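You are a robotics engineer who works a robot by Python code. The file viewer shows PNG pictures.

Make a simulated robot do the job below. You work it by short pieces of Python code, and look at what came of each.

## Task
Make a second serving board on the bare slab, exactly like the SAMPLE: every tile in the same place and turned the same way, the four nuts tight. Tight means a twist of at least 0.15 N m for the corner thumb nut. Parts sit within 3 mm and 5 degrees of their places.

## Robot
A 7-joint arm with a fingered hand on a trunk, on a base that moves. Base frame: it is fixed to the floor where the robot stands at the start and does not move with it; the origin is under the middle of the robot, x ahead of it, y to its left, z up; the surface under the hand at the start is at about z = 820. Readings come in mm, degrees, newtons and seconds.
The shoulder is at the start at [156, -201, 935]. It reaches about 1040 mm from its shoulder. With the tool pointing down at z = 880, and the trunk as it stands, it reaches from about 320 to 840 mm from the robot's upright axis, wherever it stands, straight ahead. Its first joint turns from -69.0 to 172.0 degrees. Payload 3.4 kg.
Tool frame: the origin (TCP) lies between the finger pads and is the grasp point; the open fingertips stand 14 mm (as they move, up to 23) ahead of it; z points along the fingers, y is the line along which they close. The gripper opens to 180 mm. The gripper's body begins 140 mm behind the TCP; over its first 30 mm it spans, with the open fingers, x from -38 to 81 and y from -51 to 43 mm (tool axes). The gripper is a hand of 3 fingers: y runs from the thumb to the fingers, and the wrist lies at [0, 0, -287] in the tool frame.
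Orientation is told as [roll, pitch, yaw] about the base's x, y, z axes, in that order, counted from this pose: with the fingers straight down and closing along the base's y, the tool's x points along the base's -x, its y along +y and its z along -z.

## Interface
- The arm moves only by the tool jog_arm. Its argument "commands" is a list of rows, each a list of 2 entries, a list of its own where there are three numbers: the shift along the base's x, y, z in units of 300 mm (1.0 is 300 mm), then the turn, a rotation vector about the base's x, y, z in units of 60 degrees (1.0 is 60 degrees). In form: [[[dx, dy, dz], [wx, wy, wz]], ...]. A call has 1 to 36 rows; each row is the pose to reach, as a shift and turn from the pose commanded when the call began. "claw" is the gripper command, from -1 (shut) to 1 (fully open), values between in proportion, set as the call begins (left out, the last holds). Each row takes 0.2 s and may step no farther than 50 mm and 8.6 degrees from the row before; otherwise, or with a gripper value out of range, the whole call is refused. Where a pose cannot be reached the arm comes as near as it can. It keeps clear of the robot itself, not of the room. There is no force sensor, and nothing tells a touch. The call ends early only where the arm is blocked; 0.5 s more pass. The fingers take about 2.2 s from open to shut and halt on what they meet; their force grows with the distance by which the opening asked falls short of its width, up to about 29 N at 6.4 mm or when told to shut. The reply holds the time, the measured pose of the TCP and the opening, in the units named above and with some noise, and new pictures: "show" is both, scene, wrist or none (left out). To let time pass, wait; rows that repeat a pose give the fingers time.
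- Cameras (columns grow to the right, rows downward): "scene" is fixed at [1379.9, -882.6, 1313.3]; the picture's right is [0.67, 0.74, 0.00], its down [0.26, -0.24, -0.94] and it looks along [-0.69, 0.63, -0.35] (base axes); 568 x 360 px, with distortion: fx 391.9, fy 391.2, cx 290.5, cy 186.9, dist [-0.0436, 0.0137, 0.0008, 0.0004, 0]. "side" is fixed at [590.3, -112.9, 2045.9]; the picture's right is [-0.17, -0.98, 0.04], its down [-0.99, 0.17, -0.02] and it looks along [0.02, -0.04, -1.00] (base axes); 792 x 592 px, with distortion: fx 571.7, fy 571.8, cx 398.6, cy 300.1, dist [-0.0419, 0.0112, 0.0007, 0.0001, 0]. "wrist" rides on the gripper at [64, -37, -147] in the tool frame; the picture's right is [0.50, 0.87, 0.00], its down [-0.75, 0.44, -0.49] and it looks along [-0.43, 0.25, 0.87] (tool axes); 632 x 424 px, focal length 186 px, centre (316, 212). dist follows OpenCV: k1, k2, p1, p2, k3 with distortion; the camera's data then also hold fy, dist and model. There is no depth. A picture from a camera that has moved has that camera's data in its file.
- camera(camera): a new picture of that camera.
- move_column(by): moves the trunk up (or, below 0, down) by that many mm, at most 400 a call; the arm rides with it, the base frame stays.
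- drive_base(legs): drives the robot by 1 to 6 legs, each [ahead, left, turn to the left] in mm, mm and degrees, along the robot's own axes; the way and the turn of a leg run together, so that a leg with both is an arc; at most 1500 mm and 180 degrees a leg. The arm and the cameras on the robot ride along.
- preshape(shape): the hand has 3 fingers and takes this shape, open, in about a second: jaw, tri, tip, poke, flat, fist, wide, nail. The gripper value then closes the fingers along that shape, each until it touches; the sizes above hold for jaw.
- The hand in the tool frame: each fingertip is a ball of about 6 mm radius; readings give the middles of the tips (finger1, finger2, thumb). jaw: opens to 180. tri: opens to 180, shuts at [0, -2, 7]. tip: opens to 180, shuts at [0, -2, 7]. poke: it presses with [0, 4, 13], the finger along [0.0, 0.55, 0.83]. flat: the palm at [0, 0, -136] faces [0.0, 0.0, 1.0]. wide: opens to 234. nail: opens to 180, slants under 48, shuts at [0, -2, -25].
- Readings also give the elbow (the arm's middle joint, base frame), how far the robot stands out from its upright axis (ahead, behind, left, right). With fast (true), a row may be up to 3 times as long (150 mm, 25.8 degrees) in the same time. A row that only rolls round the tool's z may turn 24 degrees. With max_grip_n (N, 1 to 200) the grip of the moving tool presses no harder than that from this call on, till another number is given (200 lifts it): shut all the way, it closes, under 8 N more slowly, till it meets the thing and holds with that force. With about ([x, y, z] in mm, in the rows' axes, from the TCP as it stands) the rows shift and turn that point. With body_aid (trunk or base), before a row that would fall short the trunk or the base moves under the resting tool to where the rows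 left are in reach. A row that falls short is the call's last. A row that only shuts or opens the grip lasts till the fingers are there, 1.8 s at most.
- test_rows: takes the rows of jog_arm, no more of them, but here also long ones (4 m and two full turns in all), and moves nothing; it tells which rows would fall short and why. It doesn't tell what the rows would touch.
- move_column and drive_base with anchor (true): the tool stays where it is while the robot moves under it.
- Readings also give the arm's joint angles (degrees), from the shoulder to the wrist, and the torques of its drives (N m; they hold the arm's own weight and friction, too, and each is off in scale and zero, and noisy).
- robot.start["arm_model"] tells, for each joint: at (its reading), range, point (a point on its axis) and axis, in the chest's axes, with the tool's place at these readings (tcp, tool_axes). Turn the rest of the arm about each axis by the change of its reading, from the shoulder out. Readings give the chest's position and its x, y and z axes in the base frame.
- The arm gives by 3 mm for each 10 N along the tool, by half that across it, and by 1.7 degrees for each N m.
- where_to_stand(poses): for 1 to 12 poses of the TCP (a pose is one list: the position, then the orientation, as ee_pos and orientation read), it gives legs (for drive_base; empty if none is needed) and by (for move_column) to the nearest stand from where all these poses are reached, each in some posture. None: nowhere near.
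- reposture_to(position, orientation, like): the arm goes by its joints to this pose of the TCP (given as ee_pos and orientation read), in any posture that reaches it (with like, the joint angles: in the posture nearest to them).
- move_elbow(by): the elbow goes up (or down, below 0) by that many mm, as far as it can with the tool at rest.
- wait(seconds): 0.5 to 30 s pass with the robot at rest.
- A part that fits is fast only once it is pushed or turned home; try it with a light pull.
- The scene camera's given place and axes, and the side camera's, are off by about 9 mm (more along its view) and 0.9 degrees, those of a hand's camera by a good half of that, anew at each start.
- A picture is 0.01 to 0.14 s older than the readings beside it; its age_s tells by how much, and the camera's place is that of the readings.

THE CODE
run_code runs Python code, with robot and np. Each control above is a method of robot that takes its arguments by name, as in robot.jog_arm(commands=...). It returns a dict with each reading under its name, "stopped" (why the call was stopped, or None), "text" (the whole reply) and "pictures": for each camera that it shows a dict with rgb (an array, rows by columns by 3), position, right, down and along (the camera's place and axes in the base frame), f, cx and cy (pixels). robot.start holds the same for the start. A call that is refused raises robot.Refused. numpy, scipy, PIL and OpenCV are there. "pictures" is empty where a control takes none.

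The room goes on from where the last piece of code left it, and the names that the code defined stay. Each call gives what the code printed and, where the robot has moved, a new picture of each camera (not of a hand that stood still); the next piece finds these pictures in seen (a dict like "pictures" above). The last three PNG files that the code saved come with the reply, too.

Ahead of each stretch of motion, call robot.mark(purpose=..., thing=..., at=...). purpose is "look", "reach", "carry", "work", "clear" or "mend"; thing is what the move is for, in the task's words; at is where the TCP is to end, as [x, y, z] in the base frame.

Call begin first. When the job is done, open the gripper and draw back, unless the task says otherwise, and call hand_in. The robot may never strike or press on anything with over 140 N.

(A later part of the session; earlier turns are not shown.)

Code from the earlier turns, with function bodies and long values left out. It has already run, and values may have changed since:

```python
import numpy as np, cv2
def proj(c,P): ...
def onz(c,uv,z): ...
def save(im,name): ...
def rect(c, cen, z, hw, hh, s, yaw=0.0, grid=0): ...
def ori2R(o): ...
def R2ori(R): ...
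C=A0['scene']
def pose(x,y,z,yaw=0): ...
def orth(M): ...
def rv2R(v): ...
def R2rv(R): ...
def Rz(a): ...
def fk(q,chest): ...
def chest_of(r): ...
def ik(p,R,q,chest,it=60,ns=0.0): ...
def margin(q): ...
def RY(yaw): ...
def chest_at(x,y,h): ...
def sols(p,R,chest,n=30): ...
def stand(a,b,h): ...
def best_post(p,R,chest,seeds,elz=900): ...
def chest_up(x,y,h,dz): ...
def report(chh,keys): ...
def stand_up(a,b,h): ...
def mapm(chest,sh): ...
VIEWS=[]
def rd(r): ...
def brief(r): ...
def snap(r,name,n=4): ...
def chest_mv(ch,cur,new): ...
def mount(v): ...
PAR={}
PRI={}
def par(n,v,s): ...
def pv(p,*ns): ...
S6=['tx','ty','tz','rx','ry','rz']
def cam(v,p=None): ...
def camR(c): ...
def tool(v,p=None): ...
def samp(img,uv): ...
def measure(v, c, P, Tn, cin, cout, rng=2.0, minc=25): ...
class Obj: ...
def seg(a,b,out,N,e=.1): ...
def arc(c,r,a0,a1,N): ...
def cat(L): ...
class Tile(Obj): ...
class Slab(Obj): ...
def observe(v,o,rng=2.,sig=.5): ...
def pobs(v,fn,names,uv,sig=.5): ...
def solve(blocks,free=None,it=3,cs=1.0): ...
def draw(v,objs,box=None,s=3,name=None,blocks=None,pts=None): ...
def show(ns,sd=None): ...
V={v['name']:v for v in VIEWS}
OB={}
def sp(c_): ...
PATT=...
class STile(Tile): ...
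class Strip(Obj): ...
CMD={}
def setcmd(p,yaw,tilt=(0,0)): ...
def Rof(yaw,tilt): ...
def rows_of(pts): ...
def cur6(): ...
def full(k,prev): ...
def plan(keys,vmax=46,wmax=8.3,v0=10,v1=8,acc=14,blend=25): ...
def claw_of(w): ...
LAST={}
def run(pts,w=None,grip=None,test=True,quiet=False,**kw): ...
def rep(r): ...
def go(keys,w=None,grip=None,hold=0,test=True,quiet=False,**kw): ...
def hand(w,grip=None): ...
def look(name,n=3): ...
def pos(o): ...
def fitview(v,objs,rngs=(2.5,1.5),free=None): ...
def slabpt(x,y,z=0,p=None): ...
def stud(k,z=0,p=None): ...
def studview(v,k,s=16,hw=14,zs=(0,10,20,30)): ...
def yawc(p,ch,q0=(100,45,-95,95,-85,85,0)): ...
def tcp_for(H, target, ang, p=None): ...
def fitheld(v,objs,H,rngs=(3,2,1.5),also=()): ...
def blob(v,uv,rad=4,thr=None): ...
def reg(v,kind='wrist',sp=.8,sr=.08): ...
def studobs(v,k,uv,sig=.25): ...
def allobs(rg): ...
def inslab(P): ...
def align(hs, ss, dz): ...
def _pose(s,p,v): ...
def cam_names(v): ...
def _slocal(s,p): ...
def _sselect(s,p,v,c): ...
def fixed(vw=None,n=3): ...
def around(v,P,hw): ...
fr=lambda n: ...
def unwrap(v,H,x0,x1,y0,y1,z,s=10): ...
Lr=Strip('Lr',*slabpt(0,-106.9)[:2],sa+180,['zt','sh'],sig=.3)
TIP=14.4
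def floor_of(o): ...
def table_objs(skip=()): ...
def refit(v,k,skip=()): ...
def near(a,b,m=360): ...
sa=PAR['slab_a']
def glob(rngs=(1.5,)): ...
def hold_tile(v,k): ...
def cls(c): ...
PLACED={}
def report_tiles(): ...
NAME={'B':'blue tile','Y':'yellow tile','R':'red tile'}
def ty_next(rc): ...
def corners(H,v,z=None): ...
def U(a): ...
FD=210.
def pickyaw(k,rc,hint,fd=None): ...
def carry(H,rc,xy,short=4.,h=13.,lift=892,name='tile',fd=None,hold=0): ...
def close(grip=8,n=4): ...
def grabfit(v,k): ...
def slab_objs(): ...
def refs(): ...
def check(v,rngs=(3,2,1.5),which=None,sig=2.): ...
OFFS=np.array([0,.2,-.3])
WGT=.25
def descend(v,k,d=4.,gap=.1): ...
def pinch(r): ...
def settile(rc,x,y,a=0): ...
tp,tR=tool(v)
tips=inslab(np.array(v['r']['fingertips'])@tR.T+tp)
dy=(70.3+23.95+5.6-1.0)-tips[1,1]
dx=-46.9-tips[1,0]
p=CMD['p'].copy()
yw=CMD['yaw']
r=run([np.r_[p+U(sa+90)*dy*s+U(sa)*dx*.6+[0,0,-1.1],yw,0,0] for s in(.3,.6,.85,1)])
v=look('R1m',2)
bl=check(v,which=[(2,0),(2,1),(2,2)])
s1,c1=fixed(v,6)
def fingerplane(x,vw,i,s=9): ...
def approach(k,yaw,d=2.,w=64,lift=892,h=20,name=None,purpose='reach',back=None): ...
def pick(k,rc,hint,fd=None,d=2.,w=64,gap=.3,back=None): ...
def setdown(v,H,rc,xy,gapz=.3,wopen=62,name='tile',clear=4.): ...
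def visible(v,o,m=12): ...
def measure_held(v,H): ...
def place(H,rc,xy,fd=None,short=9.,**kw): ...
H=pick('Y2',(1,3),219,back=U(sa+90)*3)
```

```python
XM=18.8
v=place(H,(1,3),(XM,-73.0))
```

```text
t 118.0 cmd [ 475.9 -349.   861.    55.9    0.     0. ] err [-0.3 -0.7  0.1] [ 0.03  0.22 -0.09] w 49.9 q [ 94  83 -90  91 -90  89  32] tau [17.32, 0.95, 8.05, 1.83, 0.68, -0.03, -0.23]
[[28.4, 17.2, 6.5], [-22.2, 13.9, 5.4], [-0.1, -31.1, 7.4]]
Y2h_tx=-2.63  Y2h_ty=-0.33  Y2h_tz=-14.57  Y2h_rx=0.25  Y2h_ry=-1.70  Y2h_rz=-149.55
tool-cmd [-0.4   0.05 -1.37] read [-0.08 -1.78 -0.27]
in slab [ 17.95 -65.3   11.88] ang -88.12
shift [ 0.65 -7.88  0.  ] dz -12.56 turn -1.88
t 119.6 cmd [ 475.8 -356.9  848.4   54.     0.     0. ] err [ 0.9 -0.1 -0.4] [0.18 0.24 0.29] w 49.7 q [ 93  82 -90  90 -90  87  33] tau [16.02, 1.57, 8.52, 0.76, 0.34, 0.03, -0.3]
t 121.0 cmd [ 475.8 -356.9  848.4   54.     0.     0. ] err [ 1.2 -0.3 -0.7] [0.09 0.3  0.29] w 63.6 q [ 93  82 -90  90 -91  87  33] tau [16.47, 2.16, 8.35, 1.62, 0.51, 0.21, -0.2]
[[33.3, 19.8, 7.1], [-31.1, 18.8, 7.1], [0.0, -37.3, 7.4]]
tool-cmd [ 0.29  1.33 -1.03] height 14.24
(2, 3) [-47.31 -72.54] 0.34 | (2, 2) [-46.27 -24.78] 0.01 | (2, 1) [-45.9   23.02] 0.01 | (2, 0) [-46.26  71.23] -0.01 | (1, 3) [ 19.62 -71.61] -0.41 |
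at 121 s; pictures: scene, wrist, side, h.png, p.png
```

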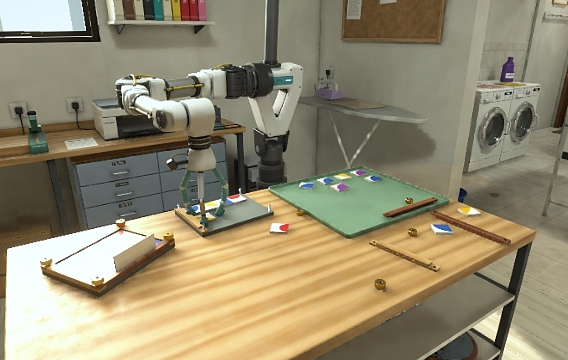

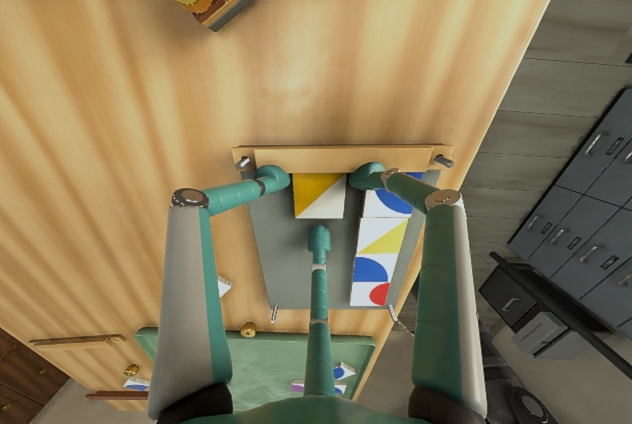

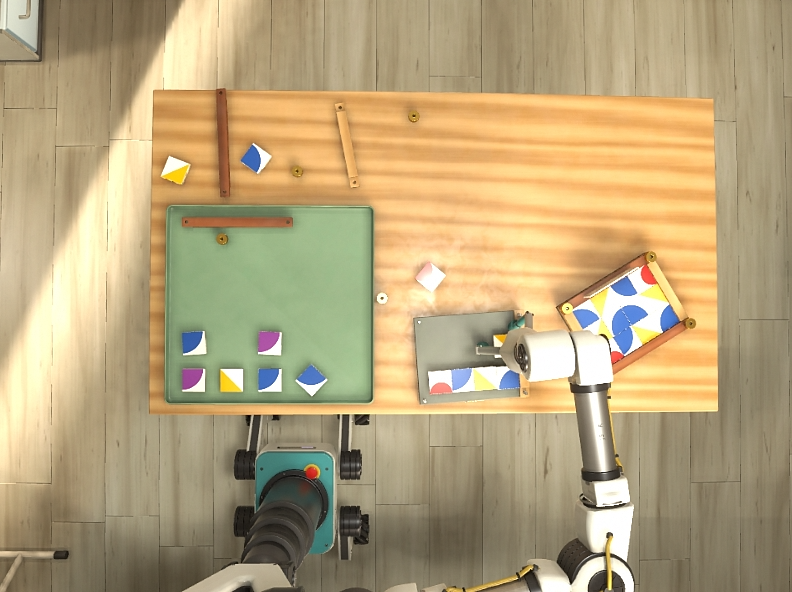

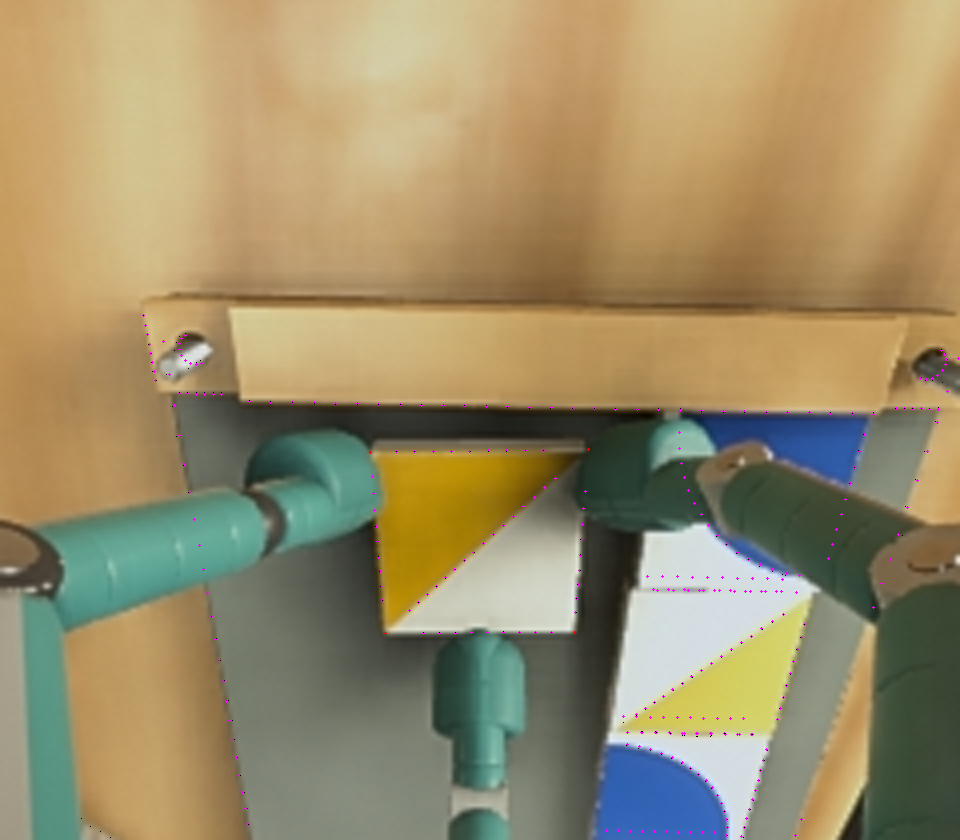

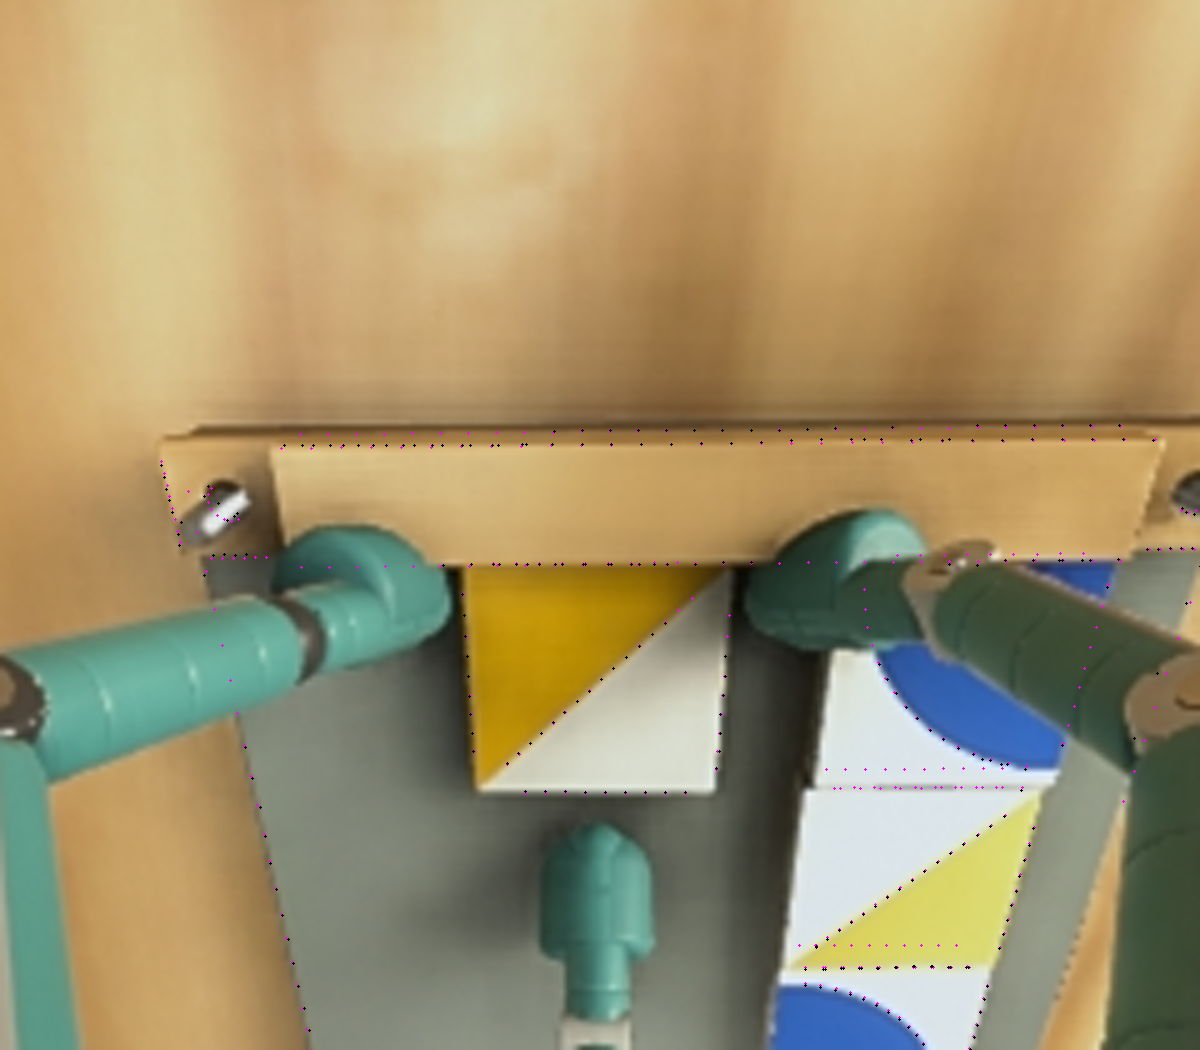

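```python
def backi(): return {210.:1,90.:2,330.:0}[FD]
def pinch(r):
    f=np.array(r['fingertips']); b=backi(); o=[i for i in range(3) if i!=b]
    return np.linalg.norm((f[o[0]]-f[o[1]])[:2]),np.linalg.norm(f[b,:2])
def grabfit(v,k):
    H=hold_tile(v,k); f=np.array(v['r']['fingertips']); u=U(FD)[:2]   # free direction in yaw-0 base axes
    fb=f[backi(),:2]*[-1,1]; dd=28.5+fb@u
    PAR[H.n+'_tx'],PAR[H.n+'_ty']=dd*u
    for s in('tx','ty'): PRI[H.n+'_'+s]=(PAR[H.n+'_'+s],4)
    for s,val,sg in(('tz',PAR[H.n+'_tz']+.2,.6),('rx',0,1.5),('ry',0,1.5)): PRI[H.n+'_'+s]=(val,sg)
    bl,sd=fitheld(v,table_objs([k]),H,(4,3,2,1.5)); show([H.n+'_'+s for s in S6])
    save(draw(v,[H],(255,125,385,255),5,None,bl,pts=corners(H,v)),'g.png'); return H
def carry(H,rc,xy,short=4.,h=13.,lift=892,name='tile',fd=None,hold=0):
    sa=PAR['slab_a']; ang=sa+PATT[rc][1]; fd=sa+270 if fd is None else fd
    tp,yaw=tcp_for(H,slabpt(*xy,0),ang); yaw=near(yaw,fd-FD); assert abs(yaw-fd+FD)<15,yaw
    robot.mark(purpose='carry',thing=name,at=[float(x) for x in tp])
    c=tp-U(fd)*short-OFFS; p=CMD['p']
    run([cur6()]*hold+plan([[p[0],p[1],lift],[c[0],c[1],lift,yaw],[c[0],c[1],c[2]+h,yaw]],v0=4,acc=10,v1=4,blend=30))
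    print(LAST['r']['fingertips'])
    return look(H.n)
# the strip has been pushed outward on its studs: refit it
vs=[x for x in VIEWS if x['name'].startswith(('T13','Y2h'))][-2:]
for s,sg in(('x',.3),('y',.4),('a',.2)): PRI['Lr_'+s]=(PAR['Lr_'+s],sg)
for rg in(1.5,1.2):
    bl=[observe(x,o,rg) for x in vs for o in refs() if not(o.n=='T13' and x is vs[0])]
    sd=solve(bl,lambda n:n.startswith(tuple(x['name']+'_' for x in vs)+('Lr_','T13_')))
print(inslab(Lr.holes(PAR)).round(2),(tool(vs[1])[0]-vs[1]['cmd'][:3]).round(2)); report_tiles()
FD=90.
H=pick('B5',(1,2),81,d=1.5)
```

```text
[[ -82.22 -106.93    5.53]
 [  83.1  -106.95    5.53]] [ 0.36  0.99 -0.95]
(2, 3) [-47.31 -72.54] 0.34 | (2, 2) [-46.27 -24.78] 0.01 | (2, 1) [-45.9   23.02] 0.01 | (2, 0) [-46.26  71.23] -0.01 | (1, 3) [ 19.72 -71.91] -0.41 | 
t 124.7 cmd [489.6 143.8 858.3  80.5   0.    0. ] err [-1.1 -0.6 -0.1] [ 0.08 -0.12 -0.42] w 63.9 q [ 97  30 -93 114 -91  87  84] tau [27.78, 0.23, 7.65, 1.5, 0.69, -0.03, -0.24]
tool-cmd [-0.82 -1.26 -0.46] yaw -0.39 moved [-0.08  0.14 -0.06] sd z 0.14 n 35
t 126.0 cmd [489.8 144.2 838.7  80.7   0.    0. ] err [-0.8  2.   0.8] [ 0.1  -0.02 -0.04] w 63.9 q [ 95  30 -94 114 -92  86  83] tau [28.07, -0.54, 7.52, 1.76, 0.67, -0.02, -0.22]
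t 127.5 cmd [489.8 144.2 838.7  80.7   0.    0. ] err [-0.8  1.9  0.6] [ 0.08 -0.11 -0.04] w 50.0 q [ 95  30 -94 114 -93  86  83] tau [28.5, 0.28, 8.01, 2.13, 0.82, 0.04, -0.24]
[[27.6, 14.4, 6.7], [-28.1, 15.2, 7.0], [-0.1, -27.8, 5.8]] [55.7 27.8]
grip height 15.31
B5h_tx=-0.13  B5h_ty=0.25  B5h_tz=-15.07  B5h_rx=0.51  B5h_ry=-0.27  B5h_rz=-90.73
at 128 s; pictures: scene, wrist, side, g.png
```

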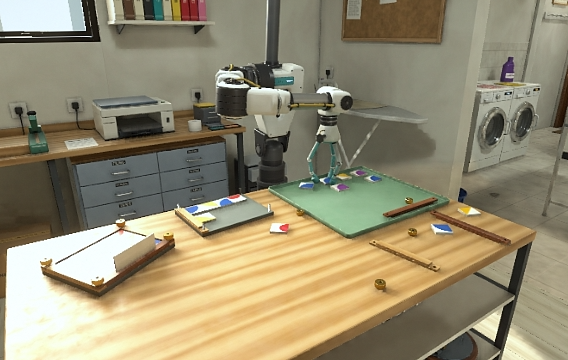

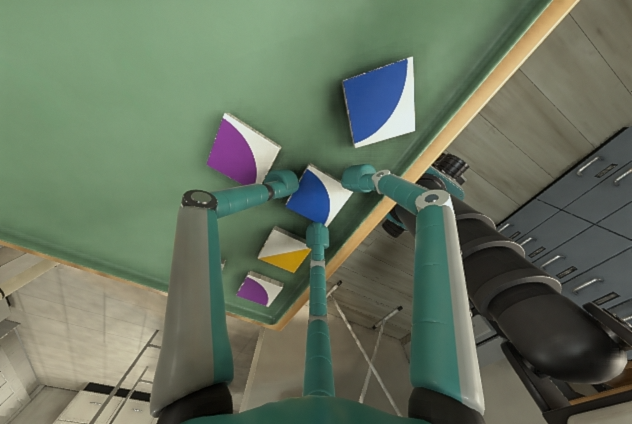

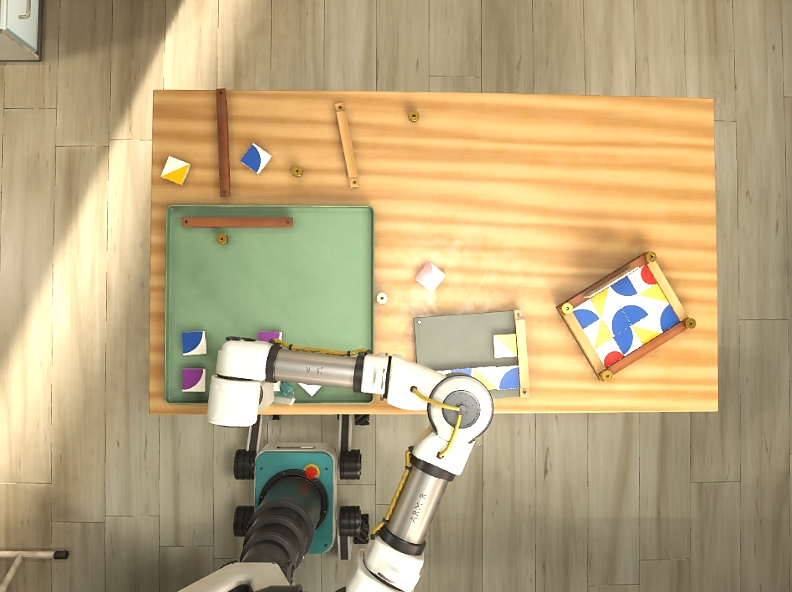

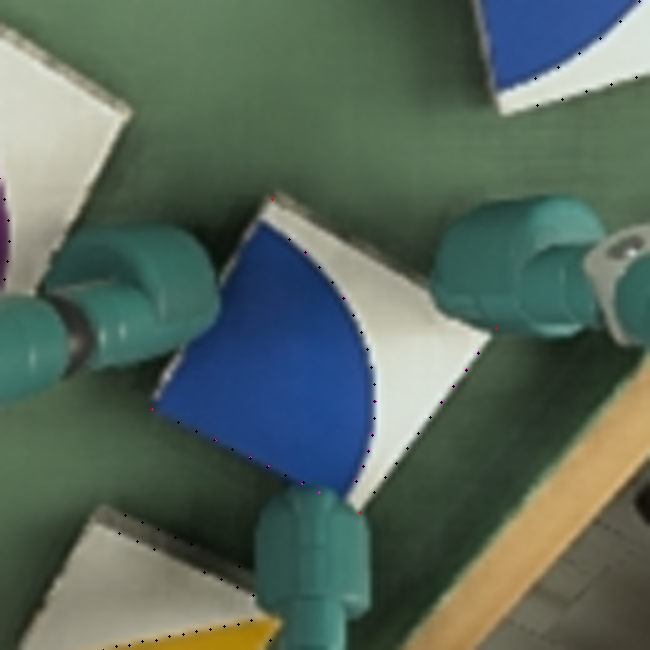

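```python
v=place(H,(1,2),(XM+.2,-25.6))
```

```text
t 131.5 cmd [ 479.9 -302.9  861.5  175.2    0.     0. ] err [ 0.4  0.5 -1.7] [0.12 0.19 0.11] w 49.7 q [ 92  81 -88  97 -91  89 -80] tau [17.62, 1.8, 8.53, 1.58, 0.76, -0.04, -0.21]
[[27.6, 15.0, 6.7], [-28.1, 15.2, 7.0], [-0.1, -27.8, 5.8]]
B5h_tx=0.01  B5h_ty=0.87  B5h_tz=-14.95  B5h_rx=1.82  B5h_ry=-0.88  B5h_rz=-90.86
tool-cmd [-0.35  1.04 -1.8 ] read [ 0.53  0.24 -2.31]
in slab [ 18.43 -16.4   11.62] ang 89.89
shift [ 0.25 -8.6   0.  ] dz -12.65 turn 0.11
t 133.2 cmd [ 479.3 -311.5  848.9  175.3    0.     0. ] err [-0.3  1.2  0.3] [ 0.11  0.09 -0.01] w 48.7 q [ 91  81 -88  96 -91  87 -81] tau [16.26, 2.85, 8.12, 1.42, 0.34, 0.13, -0.21]
t 134.4 cmd [ 479.3 -311.5  848.9  175.3    0.     0. ] err [-0.5  0.8  0. ] [ 0.01  0.1  -0.01] w 64.7 q [ 91  81 -88  96 -91  87 -81] tau [16.96, 1.35, 8.09, 1.38, 0.69, 0.2, -0.22]
[[35.3, 19.7, 6.3], [-34.1, 19.0, 7.7], [-0.1, -37.9, 7.4]]
tool-cmd [-0.37  0.73 -1.43] height 14.30
(2, 3) [-48.01 -72.83] 0.26 | (2, 2) [-46.25 -24.82] 0.03 | (2, 1) [-46.16  23.15] 0.05 | (2, 0) [-46.45  71.24] 0.15 | (1, 3) [ 19.02 -73.04] -0.11 | (1, 2) [ 18.66 -25.02] -0.17 |
at 134 s; pictures: scene, wrist, side, h.png, p.png
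```

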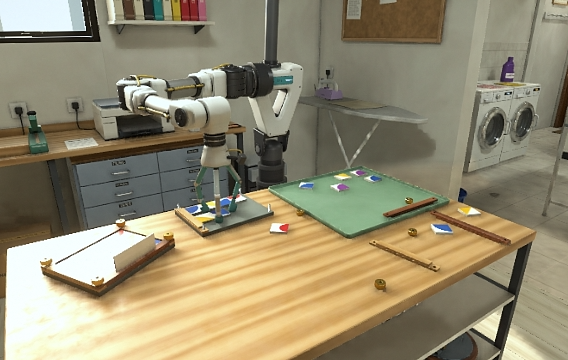

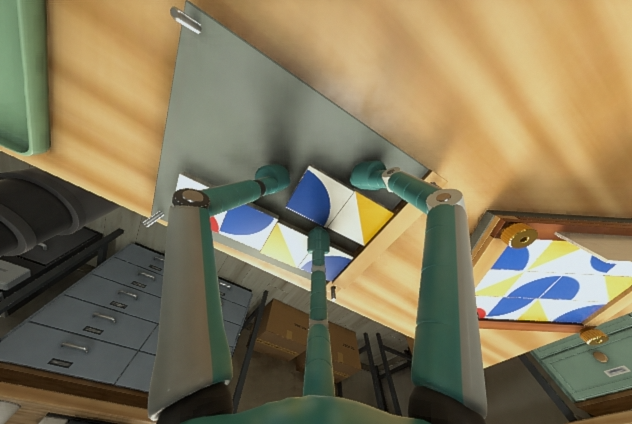

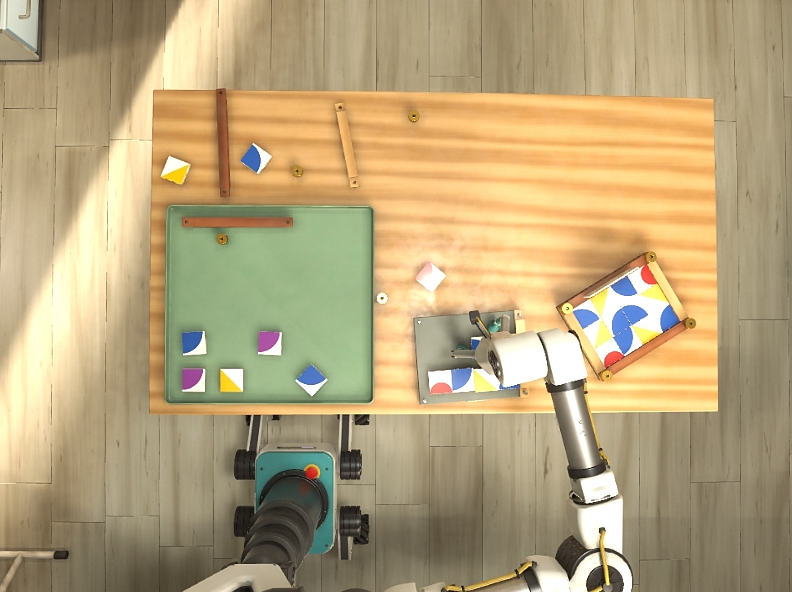

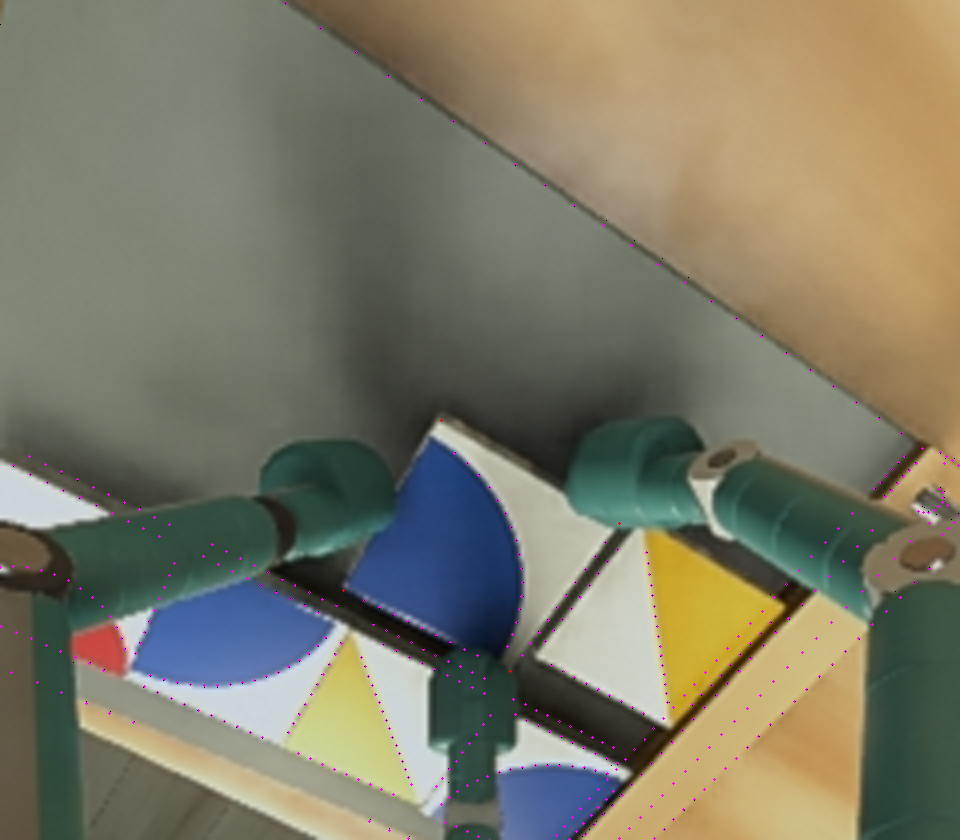

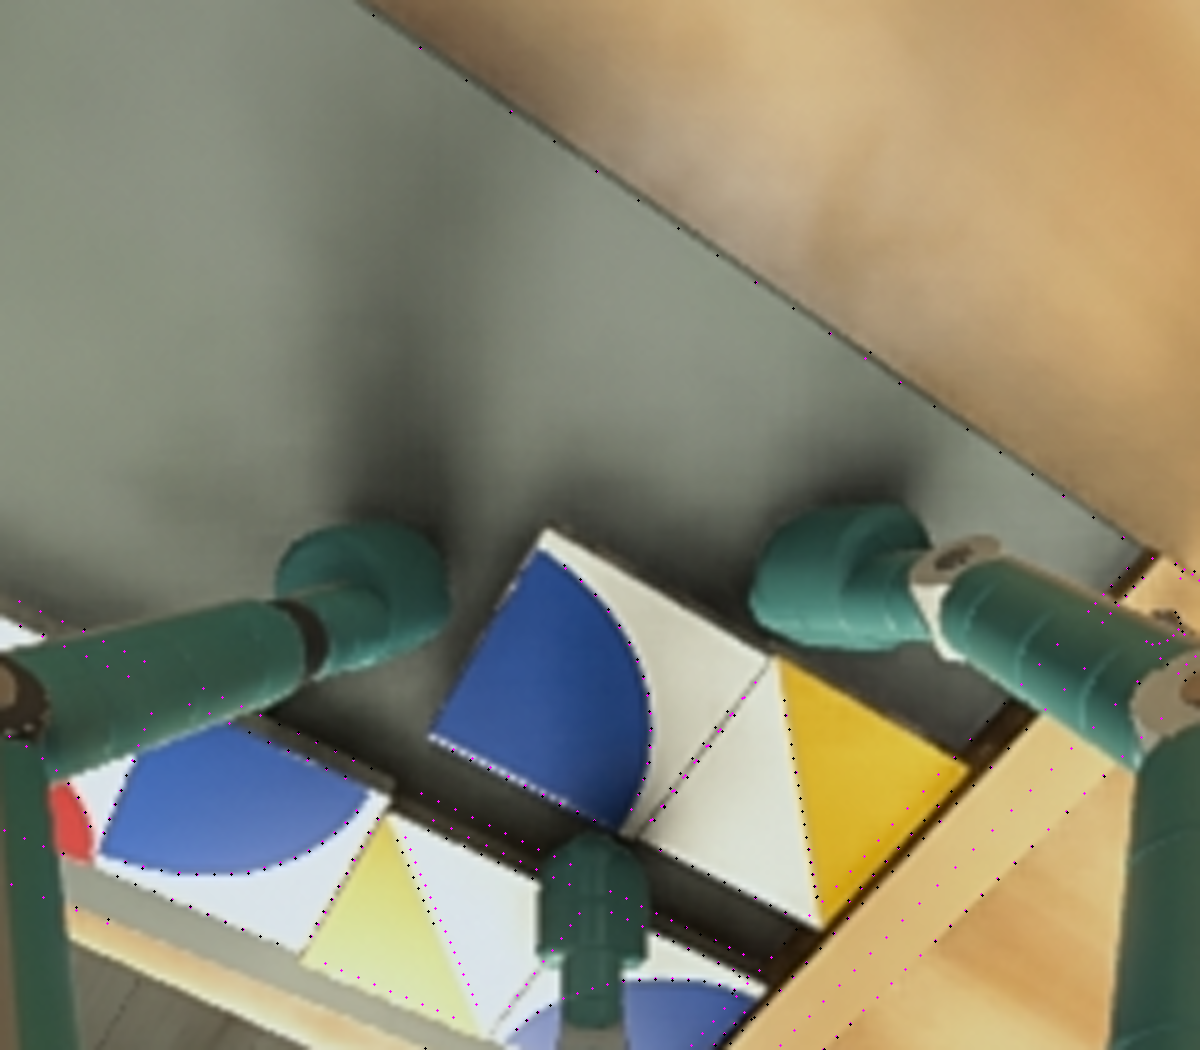

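```python
v=VIEWS[-1]; settile((2,2),-48.3,-25)
bl=check(v,(2.5,2,1.5),which=[(2,2),(2,3),(2,1),(1,2),(1,3)])
save(rect(cam(v),slabpt(-10,0),slabpt(0,0,7.2)[2],125,90,5,sa,24),'a.png')
```

```text
tool-cmd [-0.41  0.81 -1.23] height 14.50
(2, 3) [-48.28 -73.16] -0.50 | (2, 2) [-49.2  -24.94] 0.12 | (2, 1) [-46.43  23.18] 0.12 | (2, 0) [-46.45  71.24] 0.15 | (1, 3) [ 18.88 -73.08] -0.07 | (1, 2) [ 18.26 -25.37] -0.74 |
at 134 s; pictures: a.png
```

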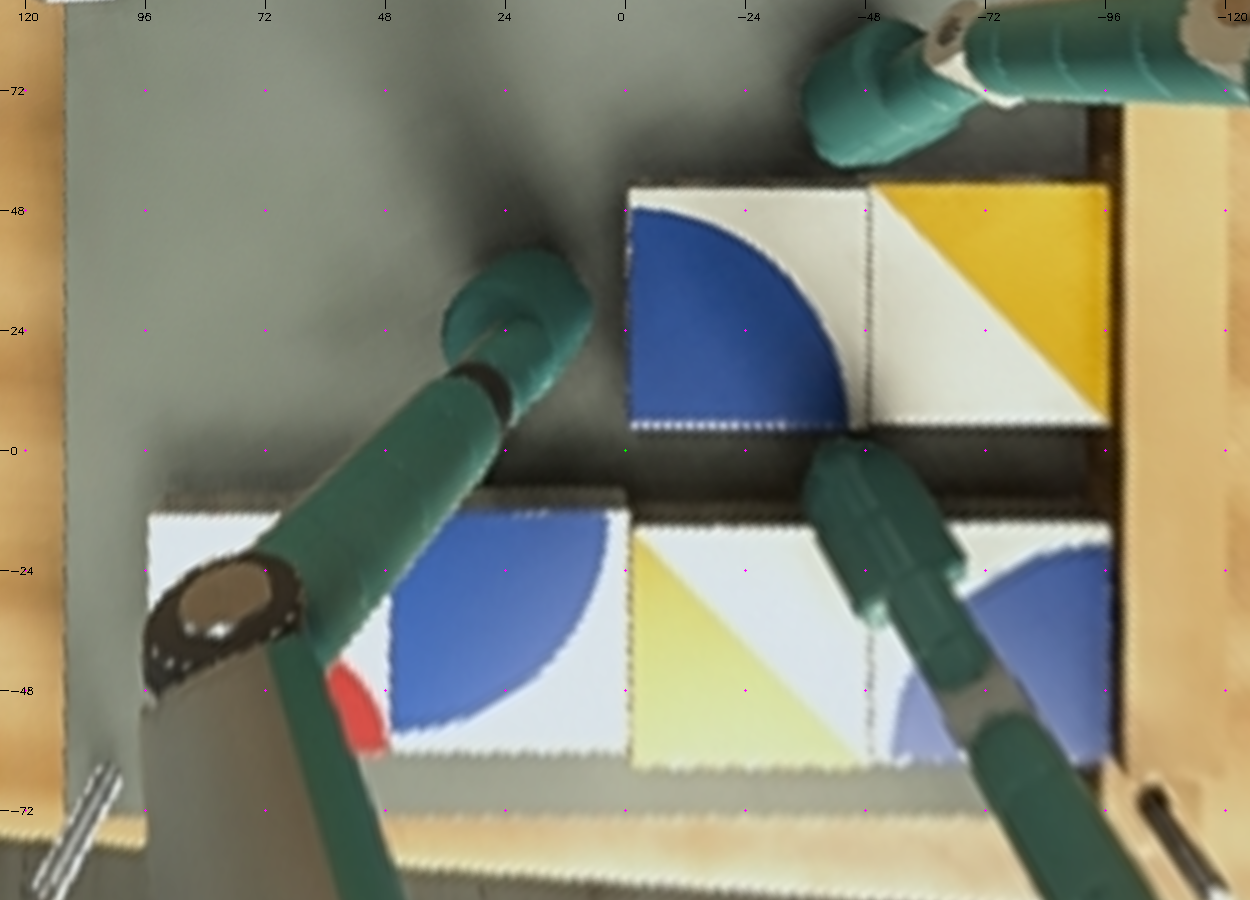

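```python
FD=210.
H=pick('B6',(1,1),187,d=1.5,gap=.1)
v=place(H,(1,1),(22.6,22.3),wopen=61)
```

```text
t 137.7 cmd [471.7  56.7 858.3 186.7   0.    0. ] err [0.5 0.7 0.2] [ 0.02 -0.2   0.11] w 64.5 q [ 96  45 -92 120 -92  88 -31] tau [25.29, 0.63, 7.3, 1.81, 0.7, -0.07, -0.3]
tool-cmd [ 1.16 -1.08 -0.47] yaw -0.06 moved [ 0.14 -0.14 -0.14] sd z 0.11 n 43
t 139.0 cmd [471.5  56.9 838.6 186.6   0.    0. ] err [ 0.7 -0.7  1.2] [ 0.02 -0.2   0.21] w 64.5 q [ 94  45 -93 120 -94  87 -31] tau [25.13, 0.97, 6.92, 2.57, 0.7, 0.0, -0.2]
t 140.3 cmd [471.5  56.9 838.6 186.6   0.    0. ] err [ 0.6 -0.8  0.9] [ 0.02 -0.2   0.21] w 49.3 q [ 94  45 -93 120 -94  87 -31] tau [25.95, 1.0, 7.68, 2.55, 0.81, 0.0, -0.28]
[[27.6, 18.4, 6.9], [-22.6, 13.2, 6.4], [-0.6, -30.0, 7.3]] [56.  26.2]
grip height 15.31
B6h_tx=-1.16  B6h_ty=0.74  B6h_tz=-15.24  B6h_rx=0.08  B6h_ry=-0.70  B6h_rz=119.41
t 145.1 cmd [ 489.5 -255.3  861.7   55.1    0.     0. ] err [-0.2 -1.2  0.2] [-0.02  0.14  0.04] w 50.0 q [ 96  78 -91 101 -91  89  48] tau [18.73, -0.41, 8.14, 1.45, 0.69, 0.0, -0.18]
[[28.6, 16.6, 7.8], [-23.1, 13.9, 5.8], [-0.6, -30.0, 7.3]]
B6h_tx=-1.55  B6h_ty=0.64  B6h_tz=-15.21  B6h_rx=0.84  B6h_ry=-0.63  B6h_rz=120.74
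tool-cmd [ 0.11  0.35 -0.34] read [ 0.5  -0.91  0.38]
in slab [22.55 31.06 13.  ] ang 181.40
shift [ 0.15 -8.67  0.  ] dz -12.93 turn -1.40
t 146.8 cmd [ 488.8 -263.9  848.8   53.7    0.     0. ] err [-0.7  1.1  0.8] [0.12 0.16 0.15] w 49.7 q [ 94  78 -91 100 -91  88  48] tau [17.94, 1.11, 7.83, 0.26, -0.02, 0.13, -0.22]
t 148.0 cmd [ 488.8 -263.9  848.8   53.7    0.     0. ] err [-0.1 -1.1 -0.2] [0.04 0.22 0.15] w 60.5 q [ 94  78 -91 100 -91  88  48] tau [18.05, 0.75, 8.18, 2.14, 0.75, 0.04, -0.22]
[[34.0, 20.9, 7.2], [-27.7, 16.8, 6.9], [-0.5, -34.8, 6.9]]
tool-cmd [-0.17  0.05 -1.19] height 14.42
(2, 3) [-48.02 -72.82] -0.37 | (2, 2) [-49.63 -24.59] -0.01 | (2, 1) [-46.28  23.12] 0.14 | (2, 0) [-46.11  71.36] 0.13 | (1, 3) [ 19.2  -72.61] -0.09 | (1, 2) [ 18.73 -25.23] -0.59 | (1, 1) [21.96 23.95] -0.20 |
at 148 s; pictures: scene, wrist, side, g.png, h.png, p.png
```

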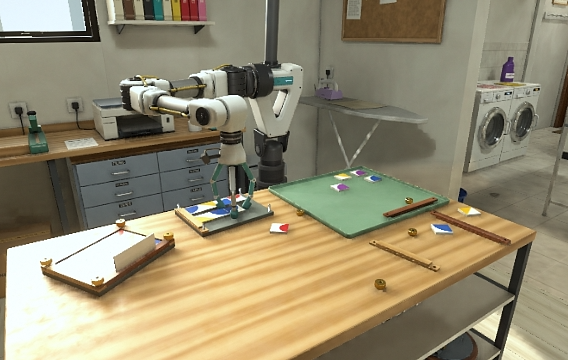

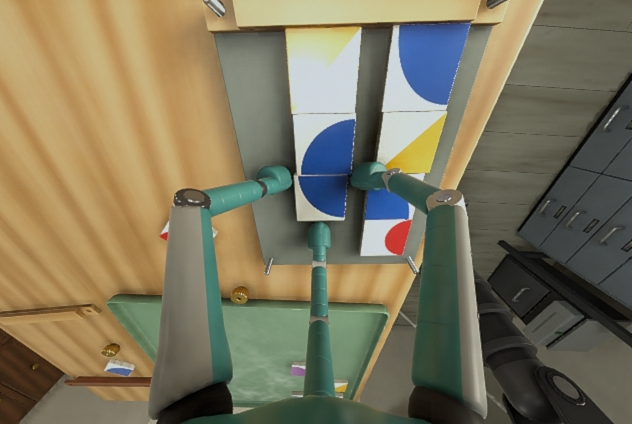

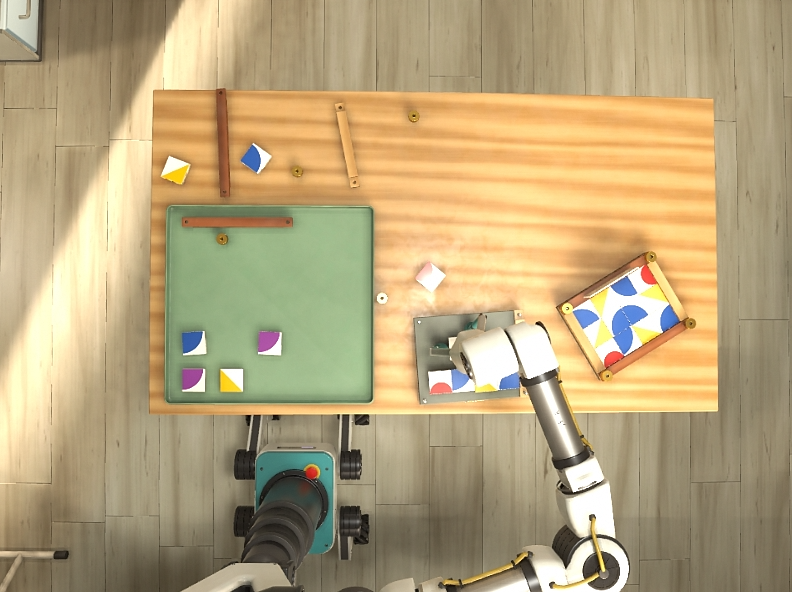

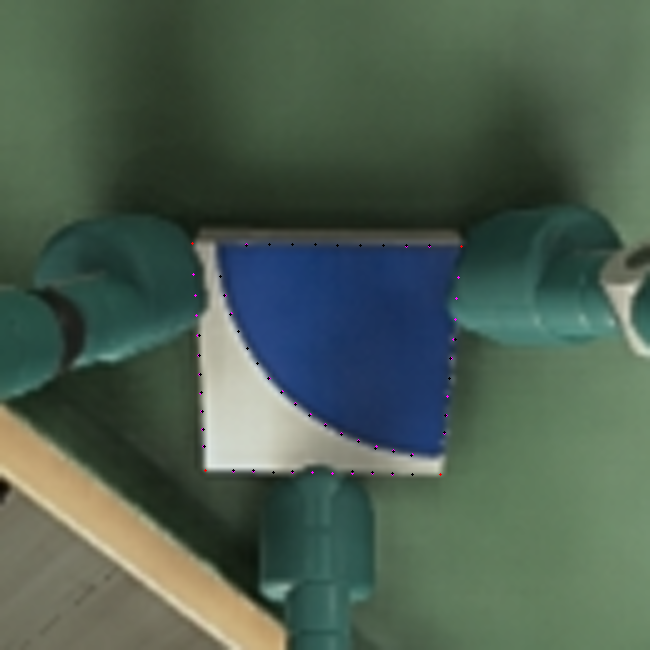

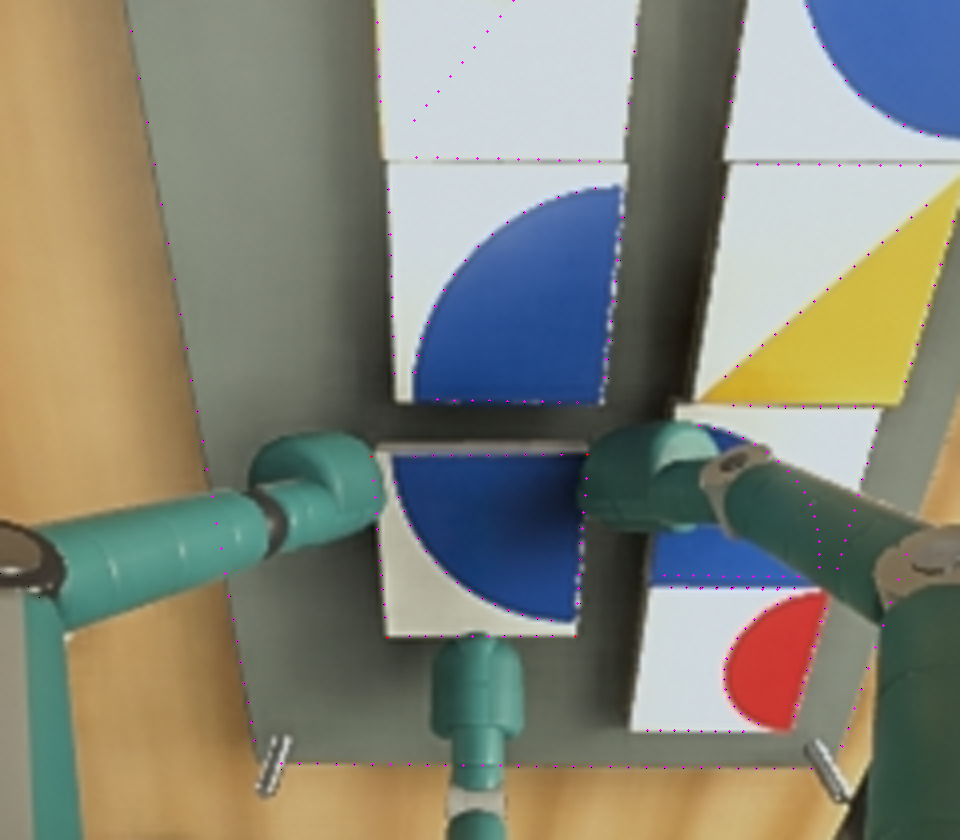

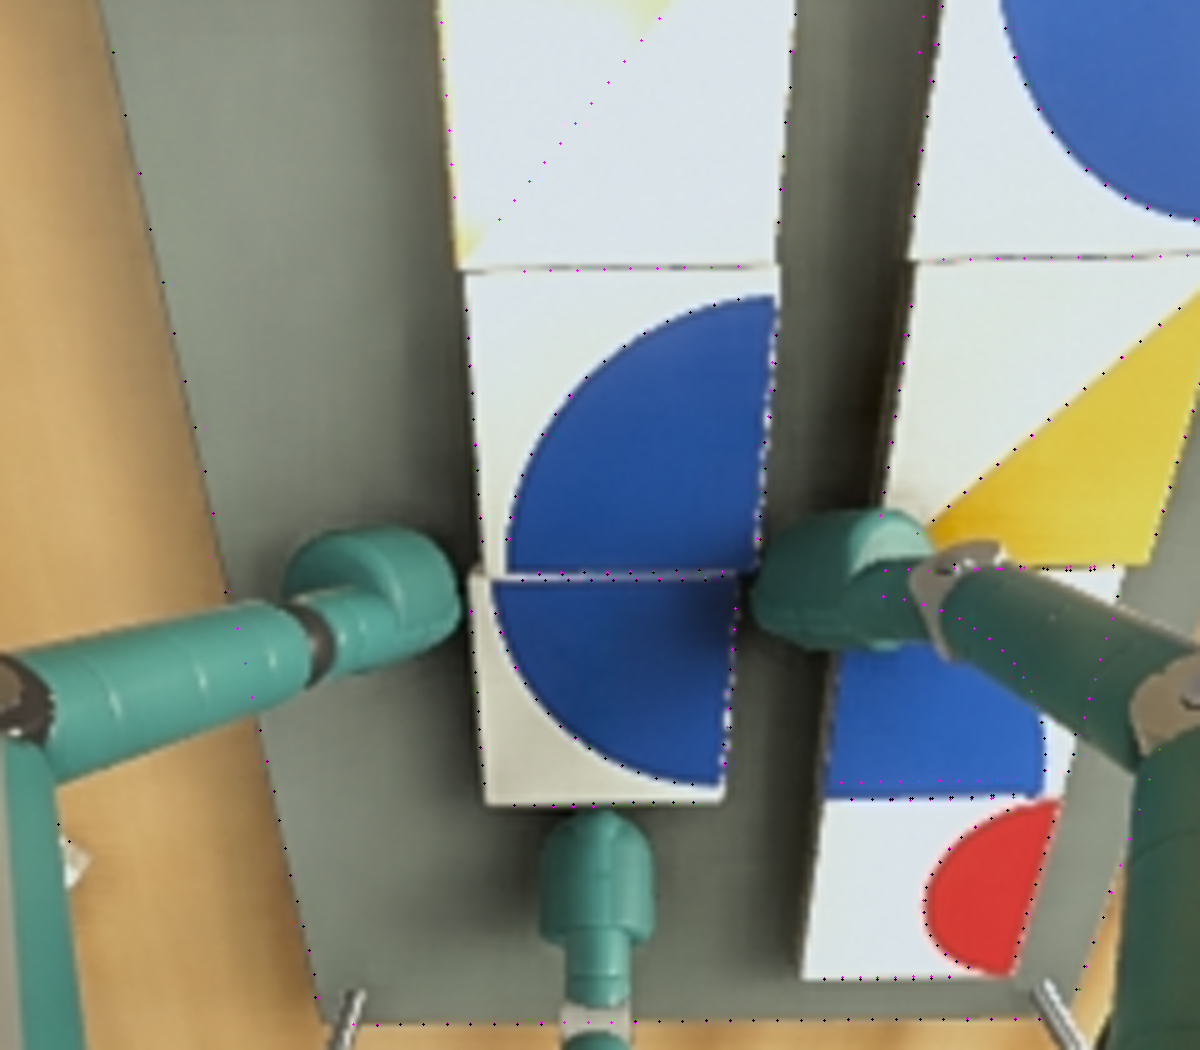

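```python
FD=90.; OFFS=np.array([0,.4,-.9])
H=pick('Y4',(1,0),81,d=3,gap=0)
v=place(H,(1,0),(22.4,69.9),wopen=61,short=10)
```

```text
t 151.8 cmd [504.8 222.5 858.3  80.3   0.    0. ] err [-2.2  1.1 -0.5] [-0.12 -0.08 -0.09] w 63.7 q [ 96  17 -93 106 -91  88  88] tau [29.07, 0.59, 8.39, 1.58, 0.72, -0.08, -0.27]
tool-cmd [-0.3  -0.03 -0.33] yaw -0.17 moved [ 0.07 -0.26  0.06] sd z 0.17 n 34
t 153.3 cmd [504.9 222.3 838.4  80.5   0.    0. ] err [-0.7  1.4  1.8] [-0.12 -0.08 -0.26] w 63.7 q [ 95  17 -94 106 -92  86  88] tau [29.32, 0.34, 7.77, 2.36, 0.71, -0.03, -0.16]
t 155.0 cmd [504.9 222.3 838.4  80.5   0.    0. ] err [-0.7  1.1  1.7] [-0.12 -0.08 -0.26] w 50.3 q [ 95  17 -94 106 -92  86  88] tau [29.88, 0.25, 8.51, 1.94, 0.83, 0.06, -0.2]
[[28.1, 13.9, 6.4], [-27.9, 14.0, 7.0], [-0.2, -27.0, 6.4]] [56. 27.]
grip height 15.46
Y4h_tx=-0.26  Y4h_ty=0.76  Y4h_tz=-15.28  Y4h_rx=0.03  Y4h_ry=0.32  Y4h_rz=0.43
t 159.1 cmd [ 492.5 -206.8  862.3  174.     0.     0. ] err [-0.4 -0.1 -0.1] [0.31 0.07 0.16] w 43.5 q [ 95  75 -90 106 -91  89 -63] tau [19.31, 0.8, 8.07, 2.05, 0.75, -0.01, -0.14]
[[24.5, 13.2, 7.4], [-24.0, 13.5, 7.0], [0.6, -28.0, 7.6]]
Y4h_tx=-0.26  Y4h_ty=0.76  Y4h_tz=-15.28  Y4h_rx=0.03  Y4h_ry=0.32  Y4h_rz=0.43
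tool-cmd [-1.34  1.33 -1.04] read [-1.05 -0.34 -0.49]
in slab [20.97 80.79 12.86] ang 180.14
Traceback (most recent call last):
  File "code71", line 4, in <module>
    v=place(H,(1,0),(22.4,69.9),wopen=61,short=10)
  File "code65", line 48, in place
    assert sum(b['ok'].sum() for b in bl if b and b['o'] is H)>20
           ^^^^^^^^^^^^^^^^^^^^^^^^^^^^^^^^^^^^^^^^^^^^^^^^^^^^^^
AssertionError
at 159 s; pictures: scene, wrist, side, g.png, h.png
```

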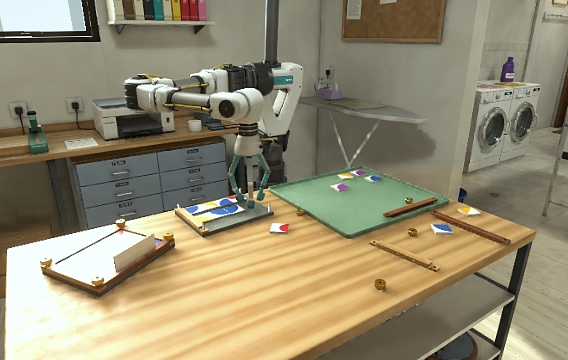

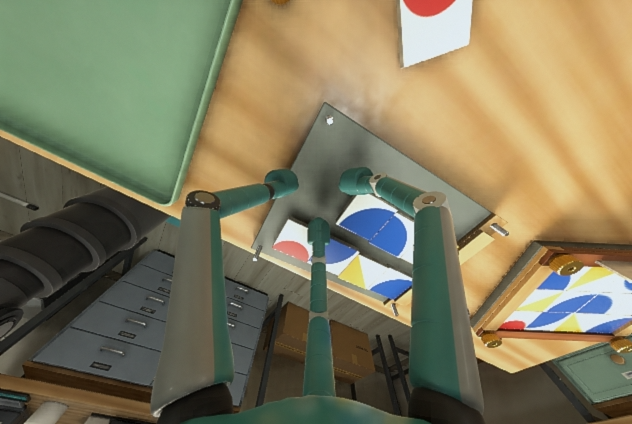

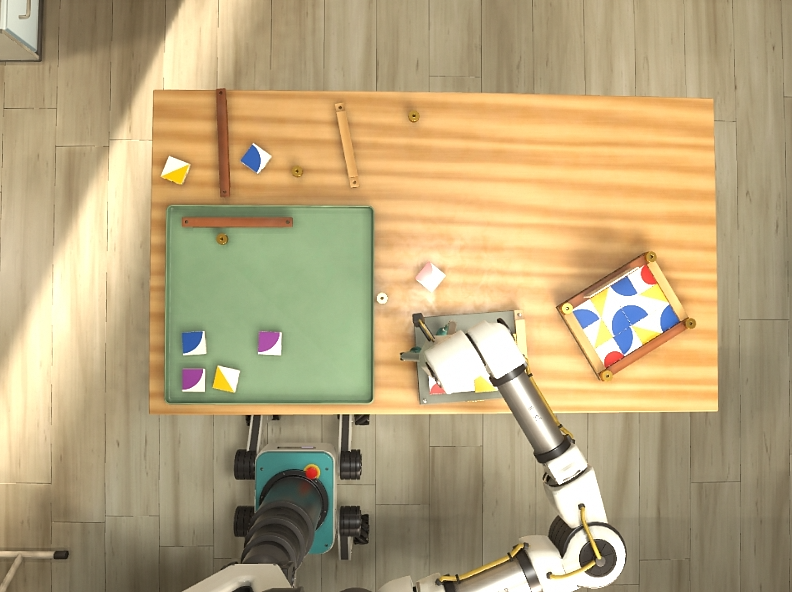

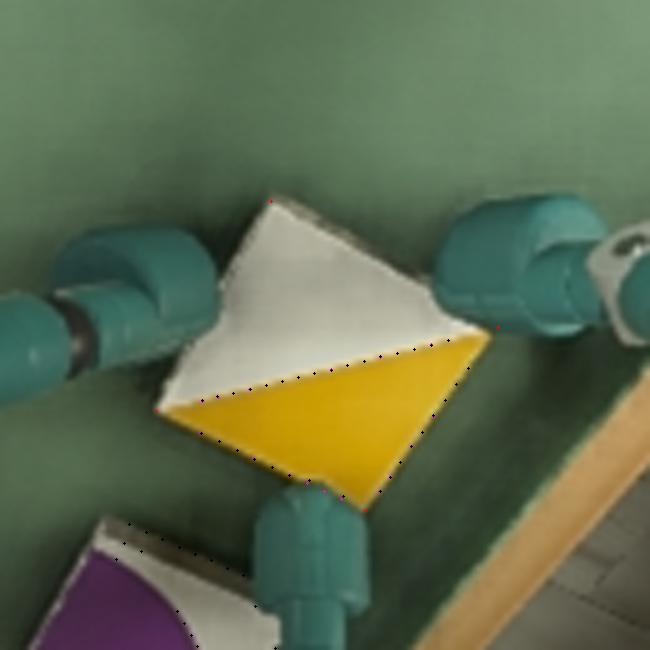

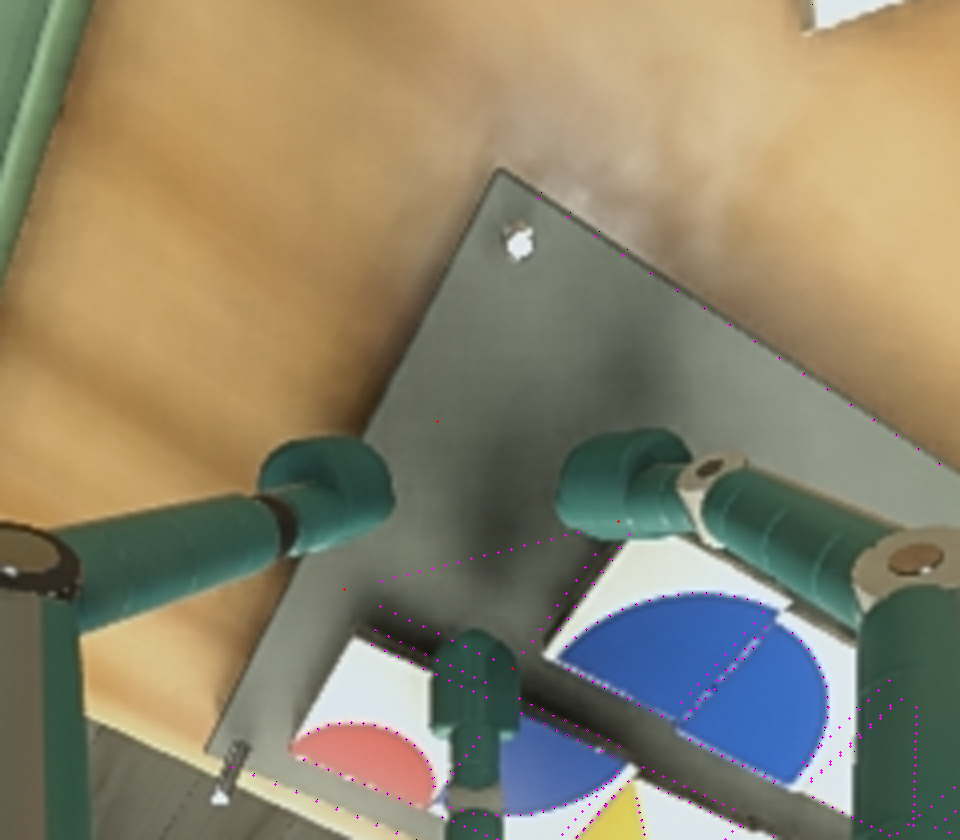

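```python
s1,c1=fixed(None,4)
P=onz(cam(s1),(226.5,379.5),831.2)
OB['Y4']=Tile('Y4b','Y',P[0],P[1],PAR['Y4_a']-10,['zt','ztray'],sig=2)
for rg in(3,2,1.5):
    bl=[observe(x,OB['Y4'],rg) for x in(s1,c1)]; sd=solve(bl,lambda n:n.startswith('Y4b_'))
show(['Y4b_x','Y4b_y','Y4b_a','Y4_x','Y4_y','Y4_a','P2_x','P2_y','P2_a'],sd)
im=rect(cam(s1),pos(OB['Y4']),831,110,70,6,-9.9,10)
def topx(P): q=(P-pos(OB['Y4']))@Rz(-9.9); return (int((110-q[1])*6),int((70-q[0])*6))
FD=90.; yaw=pickyaw('Y4',(1,0),75); print(yaw)
for a in(30,150,270): cv2.circle(im,topx(pos(OB['Y4'])-U(yaw+FD)*2+U(yaw+a)*37.5),6*6,(255,0,0),1)
save(im,'a.png')
```

```text
Y4b_x=506.01(0.50)  Y4b_y=234.02(0.35)  Y4b_a=67.79(1.20)  Y4_x=501.90  Y4_y=222.79  Y4_a=80.35  P2_x=515.59  P2_y=301.63  P2_a=-9.51
67.79339768514444
at 159 s; pictures: a.png
```

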